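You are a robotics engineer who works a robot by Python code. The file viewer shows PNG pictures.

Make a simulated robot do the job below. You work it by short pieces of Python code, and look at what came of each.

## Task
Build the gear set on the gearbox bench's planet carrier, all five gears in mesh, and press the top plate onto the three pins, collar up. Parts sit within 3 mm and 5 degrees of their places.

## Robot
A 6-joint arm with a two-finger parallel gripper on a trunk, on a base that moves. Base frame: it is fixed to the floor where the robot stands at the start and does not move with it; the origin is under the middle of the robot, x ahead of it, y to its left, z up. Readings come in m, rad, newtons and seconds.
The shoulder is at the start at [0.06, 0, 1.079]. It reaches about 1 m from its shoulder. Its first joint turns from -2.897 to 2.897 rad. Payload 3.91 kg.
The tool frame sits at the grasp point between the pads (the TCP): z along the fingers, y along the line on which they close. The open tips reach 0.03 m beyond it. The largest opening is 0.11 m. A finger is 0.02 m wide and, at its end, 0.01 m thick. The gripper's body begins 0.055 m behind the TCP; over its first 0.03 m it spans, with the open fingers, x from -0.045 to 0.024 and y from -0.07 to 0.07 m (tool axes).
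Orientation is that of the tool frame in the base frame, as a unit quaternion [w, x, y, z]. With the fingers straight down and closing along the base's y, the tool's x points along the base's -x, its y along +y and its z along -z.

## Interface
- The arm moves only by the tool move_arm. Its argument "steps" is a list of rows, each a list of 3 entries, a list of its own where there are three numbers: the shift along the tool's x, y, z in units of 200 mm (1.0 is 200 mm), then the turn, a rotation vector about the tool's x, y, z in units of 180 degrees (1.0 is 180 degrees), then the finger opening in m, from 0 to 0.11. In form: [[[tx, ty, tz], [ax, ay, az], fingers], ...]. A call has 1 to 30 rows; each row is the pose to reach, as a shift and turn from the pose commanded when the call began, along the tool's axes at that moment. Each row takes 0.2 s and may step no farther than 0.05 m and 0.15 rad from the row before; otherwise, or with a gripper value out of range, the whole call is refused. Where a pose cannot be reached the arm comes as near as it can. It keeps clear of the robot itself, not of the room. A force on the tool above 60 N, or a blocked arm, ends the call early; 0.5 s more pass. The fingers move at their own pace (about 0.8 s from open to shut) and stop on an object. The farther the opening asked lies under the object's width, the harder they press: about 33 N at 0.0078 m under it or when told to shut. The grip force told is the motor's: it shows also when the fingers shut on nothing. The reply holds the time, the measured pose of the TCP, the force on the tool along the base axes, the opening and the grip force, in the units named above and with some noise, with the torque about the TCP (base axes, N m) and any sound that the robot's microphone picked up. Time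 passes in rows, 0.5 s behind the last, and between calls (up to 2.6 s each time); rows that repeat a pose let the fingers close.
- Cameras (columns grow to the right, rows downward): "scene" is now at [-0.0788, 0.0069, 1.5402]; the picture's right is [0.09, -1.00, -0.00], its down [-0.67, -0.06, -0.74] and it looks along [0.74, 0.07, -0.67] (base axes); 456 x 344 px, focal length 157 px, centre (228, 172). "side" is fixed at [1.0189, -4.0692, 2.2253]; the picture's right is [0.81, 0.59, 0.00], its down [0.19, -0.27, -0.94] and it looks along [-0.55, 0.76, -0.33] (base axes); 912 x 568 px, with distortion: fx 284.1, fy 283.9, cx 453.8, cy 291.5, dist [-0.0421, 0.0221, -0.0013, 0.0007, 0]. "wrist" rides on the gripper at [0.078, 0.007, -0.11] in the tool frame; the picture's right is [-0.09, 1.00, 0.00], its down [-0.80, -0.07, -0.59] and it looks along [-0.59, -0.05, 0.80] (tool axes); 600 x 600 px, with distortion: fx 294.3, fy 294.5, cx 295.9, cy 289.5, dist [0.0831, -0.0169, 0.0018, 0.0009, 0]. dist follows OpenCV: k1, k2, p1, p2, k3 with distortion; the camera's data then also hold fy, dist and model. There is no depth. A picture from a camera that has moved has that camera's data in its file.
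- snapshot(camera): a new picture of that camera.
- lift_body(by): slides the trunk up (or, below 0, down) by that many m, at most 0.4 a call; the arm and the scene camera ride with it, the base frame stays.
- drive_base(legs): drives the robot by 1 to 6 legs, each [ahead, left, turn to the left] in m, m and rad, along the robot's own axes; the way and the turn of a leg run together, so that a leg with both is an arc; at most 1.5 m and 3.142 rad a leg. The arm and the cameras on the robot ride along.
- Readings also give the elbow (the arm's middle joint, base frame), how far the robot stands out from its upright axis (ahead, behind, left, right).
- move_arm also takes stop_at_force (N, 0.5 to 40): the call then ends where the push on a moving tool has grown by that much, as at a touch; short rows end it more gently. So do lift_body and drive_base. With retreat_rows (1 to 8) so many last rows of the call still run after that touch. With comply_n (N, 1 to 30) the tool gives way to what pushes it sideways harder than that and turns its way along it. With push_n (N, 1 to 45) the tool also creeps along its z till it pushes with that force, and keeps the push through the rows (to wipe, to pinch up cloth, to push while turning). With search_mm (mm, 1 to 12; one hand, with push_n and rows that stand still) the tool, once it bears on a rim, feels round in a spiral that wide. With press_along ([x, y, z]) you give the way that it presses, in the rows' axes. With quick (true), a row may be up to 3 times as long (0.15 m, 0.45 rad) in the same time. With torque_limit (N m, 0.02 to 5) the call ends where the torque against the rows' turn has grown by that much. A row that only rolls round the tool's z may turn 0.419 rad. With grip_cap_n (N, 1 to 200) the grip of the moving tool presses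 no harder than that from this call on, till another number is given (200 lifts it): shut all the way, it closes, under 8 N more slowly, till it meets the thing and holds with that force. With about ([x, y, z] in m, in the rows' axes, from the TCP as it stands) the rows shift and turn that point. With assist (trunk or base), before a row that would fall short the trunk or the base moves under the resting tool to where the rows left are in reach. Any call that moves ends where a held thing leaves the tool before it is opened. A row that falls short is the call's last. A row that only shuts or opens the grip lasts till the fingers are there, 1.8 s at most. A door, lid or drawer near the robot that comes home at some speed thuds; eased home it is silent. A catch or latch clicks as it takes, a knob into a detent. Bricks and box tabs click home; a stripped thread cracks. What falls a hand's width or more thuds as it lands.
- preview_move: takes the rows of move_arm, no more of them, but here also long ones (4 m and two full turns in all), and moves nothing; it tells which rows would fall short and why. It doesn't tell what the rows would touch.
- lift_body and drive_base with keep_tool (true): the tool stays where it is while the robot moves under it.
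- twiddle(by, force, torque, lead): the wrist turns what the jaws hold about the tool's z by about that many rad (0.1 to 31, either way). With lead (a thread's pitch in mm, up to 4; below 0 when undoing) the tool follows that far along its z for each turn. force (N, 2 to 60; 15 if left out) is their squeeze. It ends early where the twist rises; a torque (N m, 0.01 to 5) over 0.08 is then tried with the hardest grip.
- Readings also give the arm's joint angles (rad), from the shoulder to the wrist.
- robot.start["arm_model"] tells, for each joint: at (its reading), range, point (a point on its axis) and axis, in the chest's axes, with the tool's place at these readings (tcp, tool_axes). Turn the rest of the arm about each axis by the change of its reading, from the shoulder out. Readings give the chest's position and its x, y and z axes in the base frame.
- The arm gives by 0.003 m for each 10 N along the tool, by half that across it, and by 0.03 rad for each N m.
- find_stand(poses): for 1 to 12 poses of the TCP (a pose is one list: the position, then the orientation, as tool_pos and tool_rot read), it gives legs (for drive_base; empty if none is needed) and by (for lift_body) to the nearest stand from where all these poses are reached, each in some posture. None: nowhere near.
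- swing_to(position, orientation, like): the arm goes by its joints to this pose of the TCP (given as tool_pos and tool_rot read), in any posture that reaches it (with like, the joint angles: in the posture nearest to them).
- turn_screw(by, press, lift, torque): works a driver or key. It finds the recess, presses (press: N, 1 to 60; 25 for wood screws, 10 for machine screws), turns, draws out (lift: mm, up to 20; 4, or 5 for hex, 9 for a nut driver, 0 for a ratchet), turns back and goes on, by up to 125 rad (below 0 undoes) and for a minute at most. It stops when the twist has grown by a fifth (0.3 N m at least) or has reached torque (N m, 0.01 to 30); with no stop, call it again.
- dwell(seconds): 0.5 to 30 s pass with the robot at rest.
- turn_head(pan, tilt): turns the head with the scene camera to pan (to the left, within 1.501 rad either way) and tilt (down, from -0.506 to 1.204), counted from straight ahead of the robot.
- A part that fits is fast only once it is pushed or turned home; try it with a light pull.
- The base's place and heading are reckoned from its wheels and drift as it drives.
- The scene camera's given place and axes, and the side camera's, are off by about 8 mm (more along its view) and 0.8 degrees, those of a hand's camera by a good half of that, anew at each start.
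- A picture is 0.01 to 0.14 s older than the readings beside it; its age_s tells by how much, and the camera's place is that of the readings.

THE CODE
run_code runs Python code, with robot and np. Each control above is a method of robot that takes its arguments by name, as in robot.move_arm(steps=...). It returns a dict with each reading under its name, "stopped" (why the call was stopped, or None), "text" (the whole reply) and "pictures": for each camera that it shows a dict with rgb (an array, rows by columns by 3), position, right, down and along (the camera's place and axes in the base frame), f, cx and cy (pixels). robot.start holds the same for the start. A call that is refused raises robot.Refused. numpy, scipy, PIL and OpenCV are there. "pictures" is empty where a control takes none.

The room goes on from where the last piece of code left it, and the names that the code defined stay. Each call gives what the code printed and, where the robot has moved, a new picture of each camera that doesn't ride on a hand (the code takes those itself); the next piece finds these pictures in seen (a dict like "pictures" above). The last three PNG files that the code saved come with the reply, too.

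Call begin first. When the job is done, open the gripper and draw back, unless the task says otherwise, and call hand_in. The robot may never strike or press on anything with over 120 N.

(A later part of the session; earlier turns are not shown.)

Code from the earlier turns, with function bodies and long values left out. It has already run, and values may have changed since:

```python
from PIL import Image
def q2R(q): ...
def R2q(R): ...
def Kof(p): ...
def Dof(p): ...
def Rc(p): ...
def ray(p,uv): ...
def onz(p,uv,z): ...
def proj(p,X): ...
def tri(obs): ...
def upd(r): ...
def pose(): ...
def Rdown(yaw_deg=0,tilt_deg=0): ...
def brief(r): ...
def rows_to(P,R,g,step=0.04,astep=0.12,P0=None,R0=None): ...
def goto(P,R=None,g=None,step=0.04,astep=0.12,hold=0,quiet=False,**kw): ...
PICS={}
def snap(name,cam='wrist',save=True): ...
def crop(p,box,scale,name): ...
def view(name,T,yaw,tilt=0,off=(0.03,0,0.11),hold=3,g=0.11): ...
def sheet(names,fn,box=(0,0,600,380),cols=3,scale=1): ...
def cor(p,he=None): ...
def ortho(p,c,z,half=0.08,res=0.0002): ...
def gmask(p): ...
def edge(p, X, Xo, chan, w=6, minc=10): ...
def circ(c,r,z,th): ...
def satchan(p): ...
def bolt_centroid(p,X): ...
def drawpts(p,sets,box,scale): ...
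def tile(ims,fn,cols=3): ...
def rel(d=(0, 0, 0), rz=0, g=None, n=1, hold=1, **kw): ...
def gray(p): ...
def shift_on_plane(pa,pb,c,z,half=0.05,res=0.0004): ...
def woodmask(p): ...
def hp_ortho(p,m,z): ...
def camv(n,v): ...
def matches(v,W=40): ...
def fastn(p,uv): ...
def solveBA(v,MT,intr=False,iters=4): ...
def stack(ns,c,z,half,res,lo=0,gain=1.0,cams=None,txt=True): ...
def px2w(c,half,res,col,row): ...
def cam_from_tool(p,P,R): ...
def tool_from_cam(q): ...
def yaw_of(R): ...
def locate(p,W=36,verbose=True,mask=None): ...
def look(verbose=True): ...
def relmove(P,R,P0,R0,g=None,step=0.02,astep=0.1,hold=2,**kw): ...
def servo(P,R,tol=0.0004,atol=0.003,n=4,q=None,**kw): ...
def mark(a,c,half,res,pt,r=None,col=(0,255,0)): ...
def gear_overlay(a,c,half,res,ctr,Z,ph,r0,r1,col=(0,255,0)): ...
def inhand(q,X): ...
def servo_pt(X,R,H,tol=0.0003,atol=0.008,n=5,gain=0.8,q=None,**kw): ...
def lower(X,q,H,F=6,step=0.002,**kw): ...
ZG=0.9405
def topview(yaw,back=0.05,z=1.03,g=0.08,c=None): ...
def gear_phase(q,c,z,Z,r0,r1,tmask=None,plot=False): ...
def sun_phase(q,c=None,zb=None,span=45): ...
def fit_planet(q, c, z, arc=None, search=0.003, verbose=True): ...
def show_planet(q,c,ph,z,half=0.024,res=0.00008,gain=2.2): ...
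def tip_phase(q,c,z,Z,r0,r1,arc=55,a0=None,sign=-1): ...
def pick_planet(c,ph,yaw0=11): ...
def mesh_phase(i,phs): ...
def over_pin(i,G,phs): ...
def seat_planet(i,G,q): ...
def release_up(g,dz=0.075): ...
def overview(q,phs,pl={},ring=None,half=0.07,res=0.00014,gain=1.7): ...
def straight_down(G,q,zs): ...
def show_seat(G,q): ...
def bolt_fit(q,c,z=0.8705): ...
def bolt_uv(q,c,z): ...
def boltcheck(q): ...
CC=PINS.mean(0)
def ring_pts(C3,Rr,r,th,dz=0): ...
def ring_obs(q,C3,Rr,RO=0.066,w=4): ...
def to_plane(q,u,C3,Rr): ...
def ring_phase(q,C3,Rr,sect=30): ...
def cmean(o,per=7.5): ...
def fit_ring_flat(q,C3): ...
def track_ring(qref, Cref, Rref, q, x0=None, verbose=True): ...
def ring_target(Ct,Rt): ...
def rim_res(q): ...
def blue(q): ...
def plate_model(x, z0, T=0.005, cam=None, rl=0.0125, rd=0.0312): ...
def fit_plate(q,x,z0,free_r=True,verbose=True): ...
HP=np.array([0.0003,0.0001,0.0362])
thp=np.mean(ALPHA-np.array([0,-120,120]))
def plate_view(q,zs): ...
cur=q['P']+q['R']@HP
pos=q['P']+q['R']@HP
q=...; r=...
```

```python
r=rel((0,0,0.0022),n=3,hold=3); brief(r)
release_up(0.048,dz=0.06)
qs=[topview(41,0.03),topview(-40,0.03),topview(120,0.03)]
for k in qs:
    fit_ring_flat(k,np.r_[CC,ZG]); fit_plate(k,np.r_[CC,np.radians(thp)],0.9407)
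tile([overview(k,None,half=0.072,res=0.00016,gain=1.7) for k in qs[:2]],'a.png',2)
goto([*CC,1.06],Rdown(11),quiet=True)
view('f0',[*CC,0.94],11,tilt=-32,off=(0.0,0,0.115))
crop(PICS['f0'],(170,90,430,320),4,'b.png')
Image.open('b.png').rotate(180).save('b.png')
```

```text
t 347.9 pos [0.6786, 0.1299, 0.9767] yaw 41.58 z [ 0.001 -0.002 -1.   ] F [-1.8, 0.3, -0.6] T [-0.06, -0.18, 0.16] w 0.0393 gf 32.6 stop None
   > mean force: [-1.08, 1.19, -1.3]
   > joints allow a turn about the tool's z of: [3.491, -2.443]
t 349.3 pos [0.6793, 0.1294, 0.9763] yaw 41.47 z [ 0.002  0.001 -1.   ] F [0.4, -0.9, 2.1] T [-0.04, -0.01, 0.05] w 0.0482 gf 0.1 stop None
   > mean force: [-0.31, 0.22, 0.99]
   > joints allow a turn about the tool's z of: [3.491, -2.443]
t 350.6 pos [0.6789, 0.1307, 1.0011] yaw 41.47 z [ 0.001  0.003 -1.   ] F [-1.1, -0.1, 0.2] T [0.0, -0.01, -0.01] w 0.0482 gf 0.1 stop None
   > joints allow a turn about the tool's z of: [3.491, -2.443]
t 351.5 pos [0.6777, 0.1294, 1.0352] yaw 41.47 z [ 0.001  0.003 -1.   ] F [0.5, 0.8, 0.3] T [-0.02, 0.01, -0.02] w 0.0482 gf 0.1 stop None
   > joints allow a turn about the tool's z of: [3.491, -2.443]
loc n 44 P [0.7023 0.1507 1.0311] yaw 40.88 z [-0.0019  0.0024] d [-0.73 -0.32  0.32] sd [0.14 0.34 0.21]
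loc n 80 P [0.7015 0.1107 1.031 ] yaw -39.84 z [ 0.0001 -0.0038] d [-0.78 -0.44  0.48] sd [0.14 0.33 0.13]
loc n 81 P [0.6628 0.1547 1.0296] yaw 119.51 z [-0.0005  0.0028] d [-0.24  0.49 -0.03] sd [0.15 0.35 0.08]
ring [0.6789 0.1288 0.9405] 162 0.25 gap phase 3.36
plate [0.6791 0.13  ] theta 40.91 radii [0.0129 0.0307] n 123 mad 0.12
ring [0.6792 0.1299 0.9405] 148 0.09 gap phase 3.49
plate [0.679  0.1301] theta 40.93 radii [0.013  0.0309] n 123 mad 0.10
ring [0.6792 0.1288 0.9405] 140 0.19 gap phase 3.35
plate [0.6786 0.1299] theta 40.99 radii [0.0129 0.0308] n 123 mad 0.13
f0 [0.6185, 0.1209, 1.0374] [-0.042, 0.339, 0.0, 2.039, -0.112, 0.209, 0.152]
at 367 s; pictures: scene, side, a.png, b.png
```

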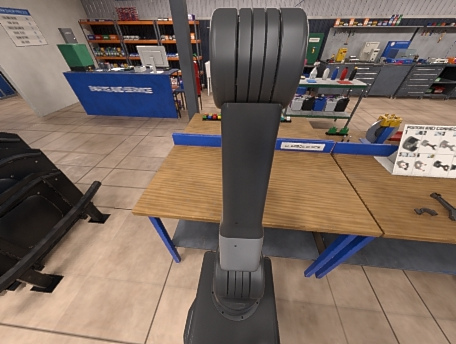

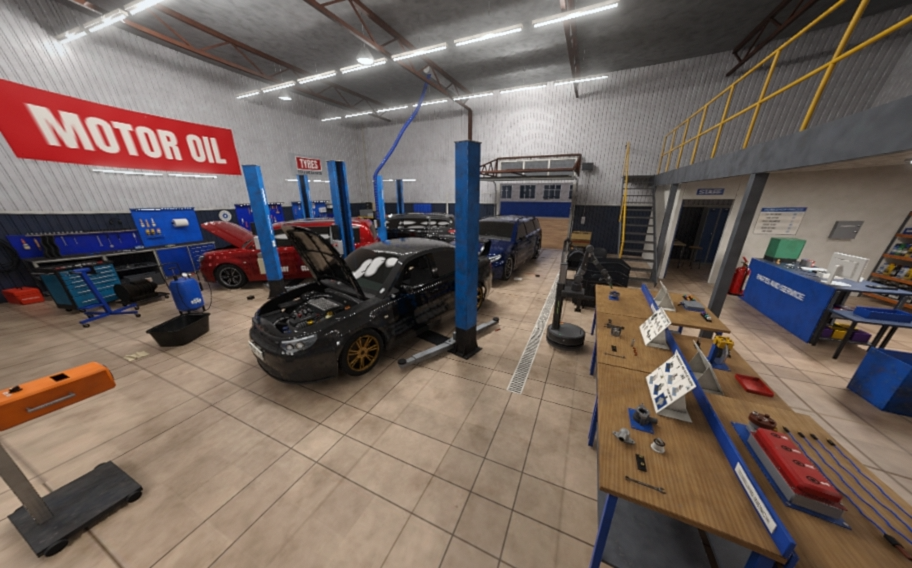

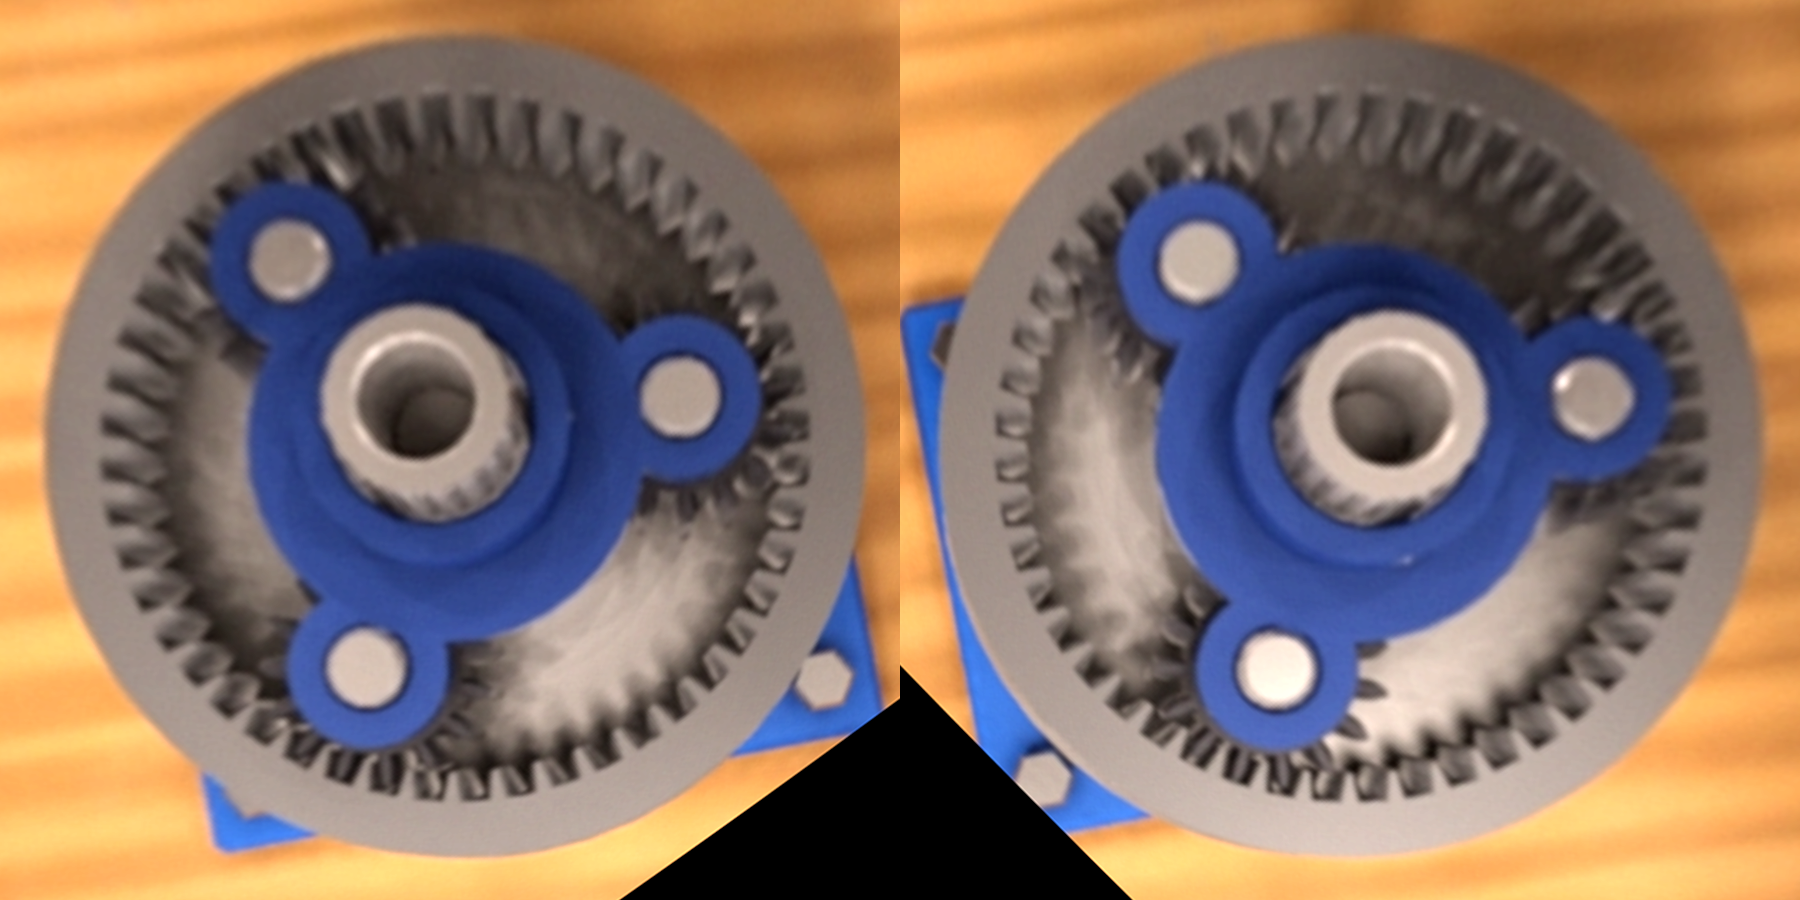

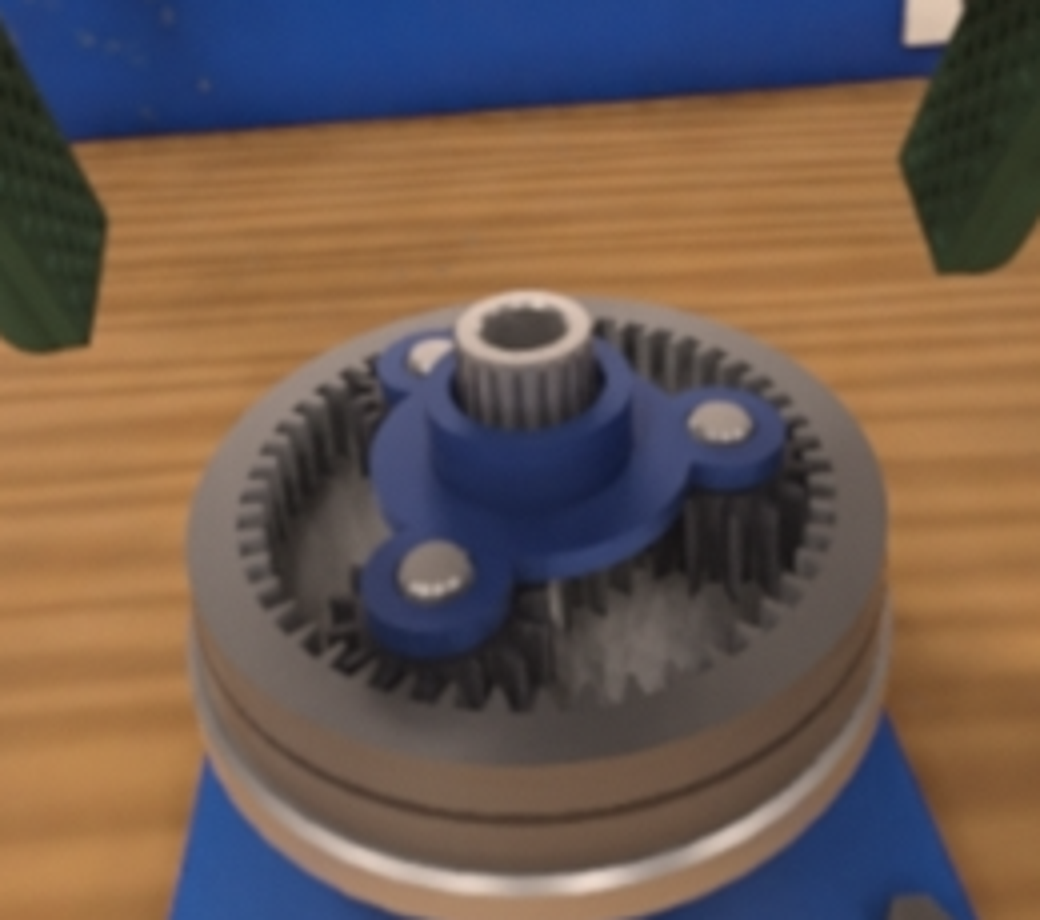

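```python
goto([0.60,0.11,1.15],Rdown(11),g=0.11,quiet=True)
r=goto([0.58,-0.12,1.2],Rdown(11),g=0.11,hold=2)
p=snap('end','scene',save=False); crop(p,(170,130,330,230),7,'a.png')
```

```text
t 371.0 pos [0.5797, -0.1194, 1.1997] yaw 11.14 z [-0.004  0.002 -1.   ] F [0.0, -0.7, -0.8] T [0.0, -0.01, 0.01] w 0.1102 gf 0.1 stop None
   > mean force: [0.06, -0.33, 0.07]
   > joints allow a turn about the tool's z of: [3.491, -2.443]
at 371 s; pictures: scene, side, a.png
```

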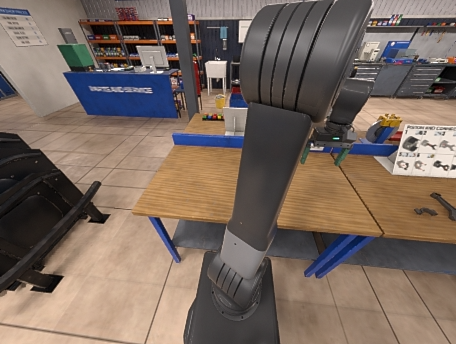

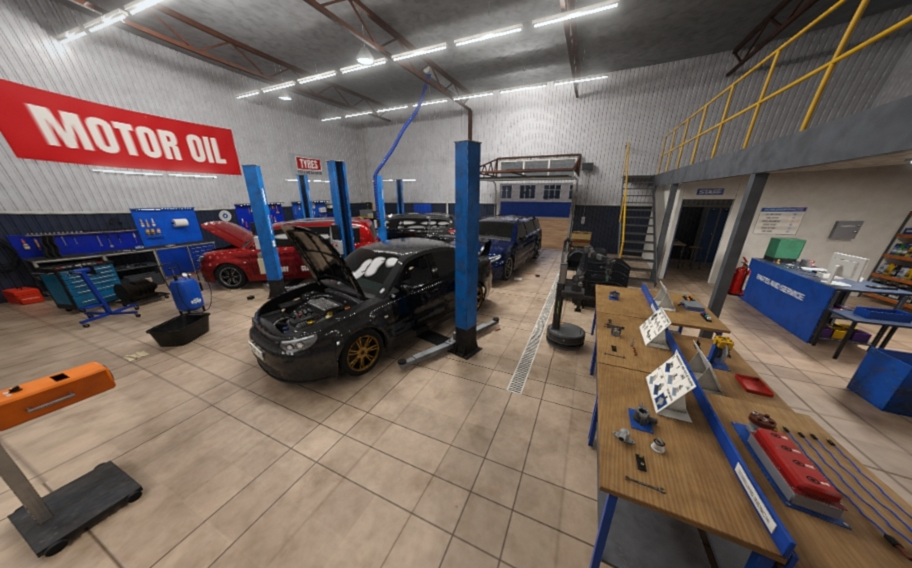

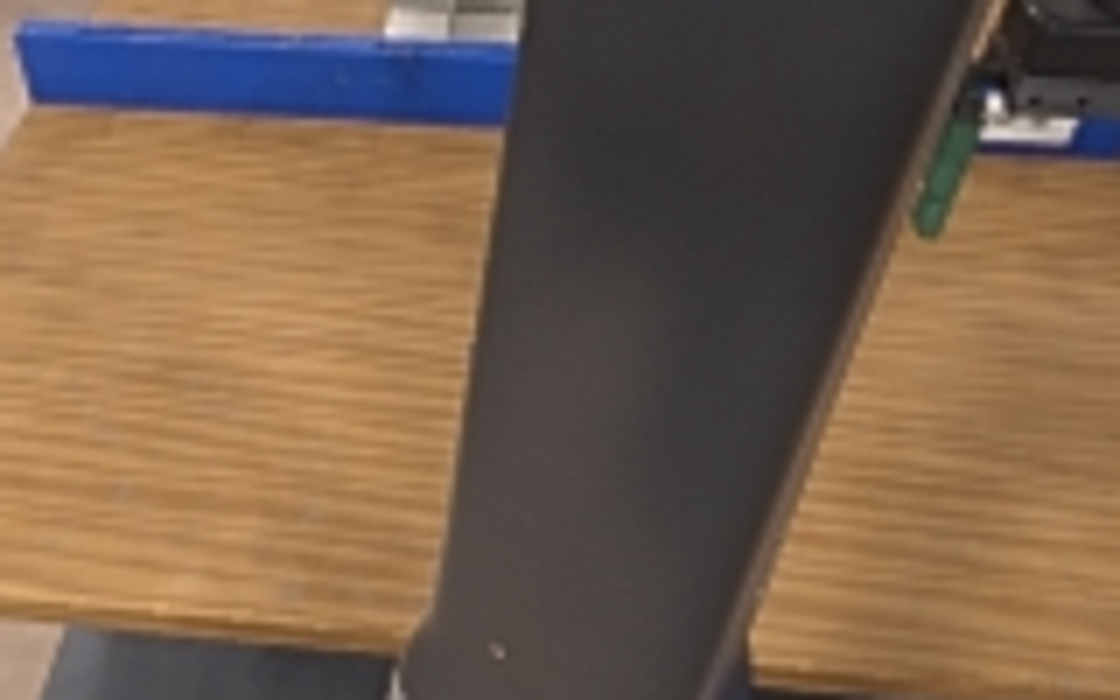

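```python
p=snap('endw',save=False); u=proj(cor(p),[[*CC,0.94]])[0]; print(u)
r=goto([0.56,0.08,1.17],Rdown(11),g=0.11,hold=2)
p=snap('endw',save=False); crop(p,(100,80,550,380),3,'a.png')
```

```text
[467.4084 249.4613]
t 373.4 pos [0.5599, 0.0802, 1.1715] yaw 11.14 z [ 0.006 -0.001 -1.   ] F [0.7, 0.6, 0.0] T [-0.02, 0.0, 0.04] w 0.1102 gf 0.1 stop None
   > mean force: [-0.11, 0.26, -0.2]
   > joints allow a turn about the tool's z of: [2.967, -2.967]
at 373 s; pictures: scene, side, a.png
```

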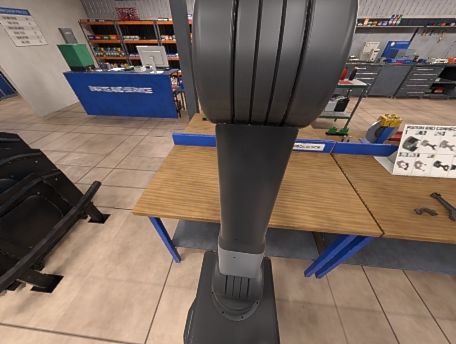

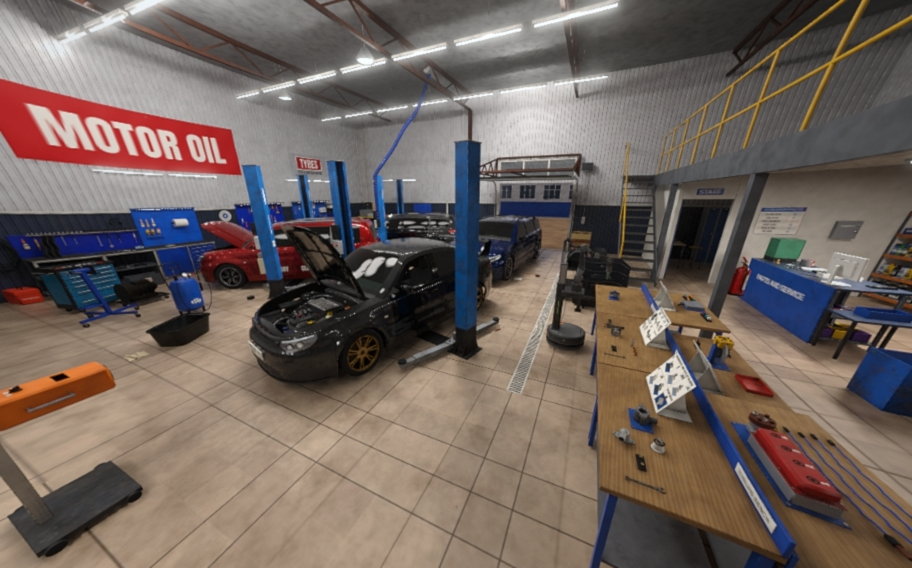

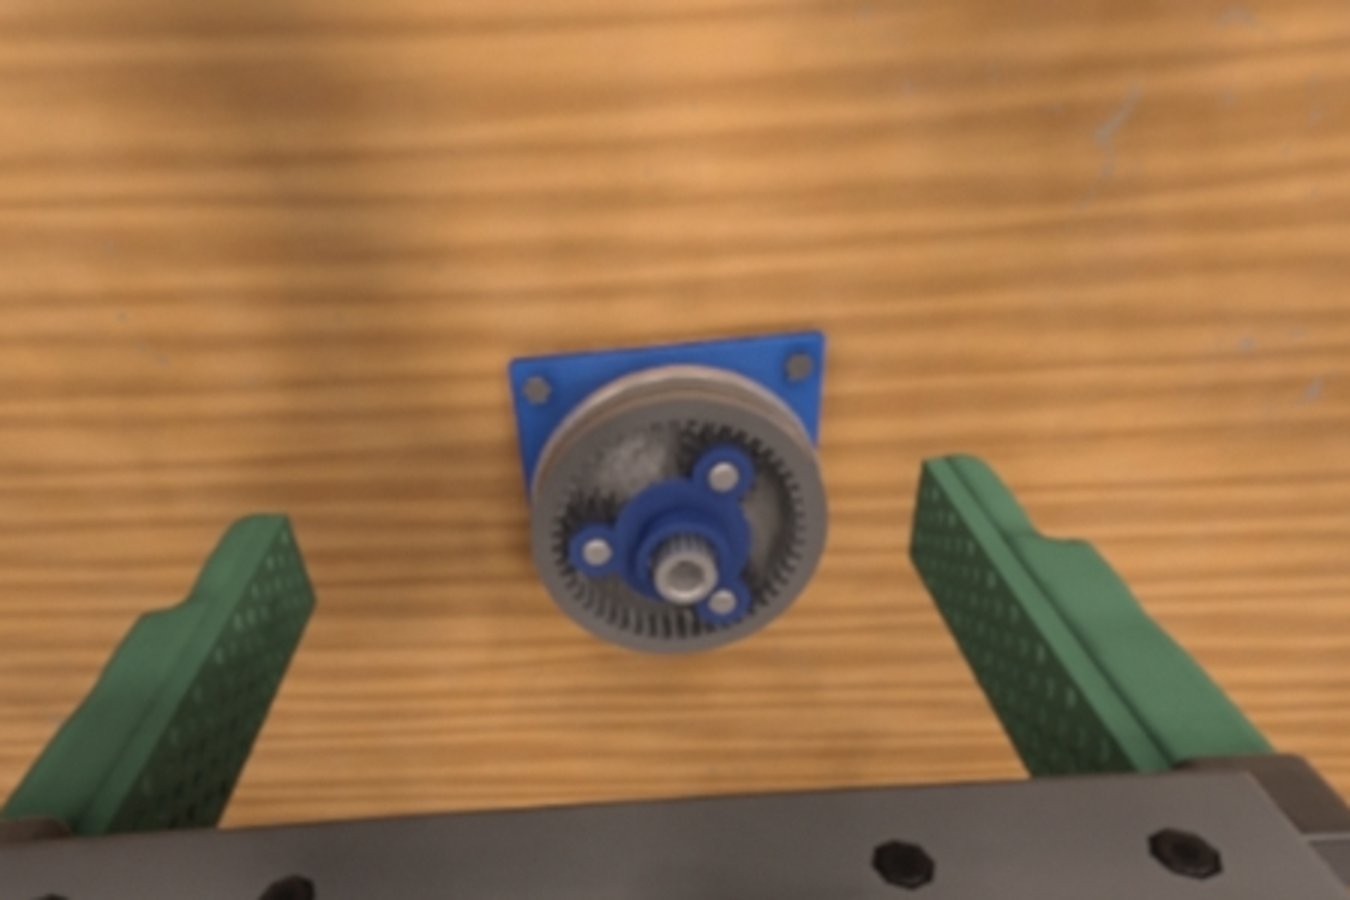

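Request:
hand_in()

```text
Handed in.
```

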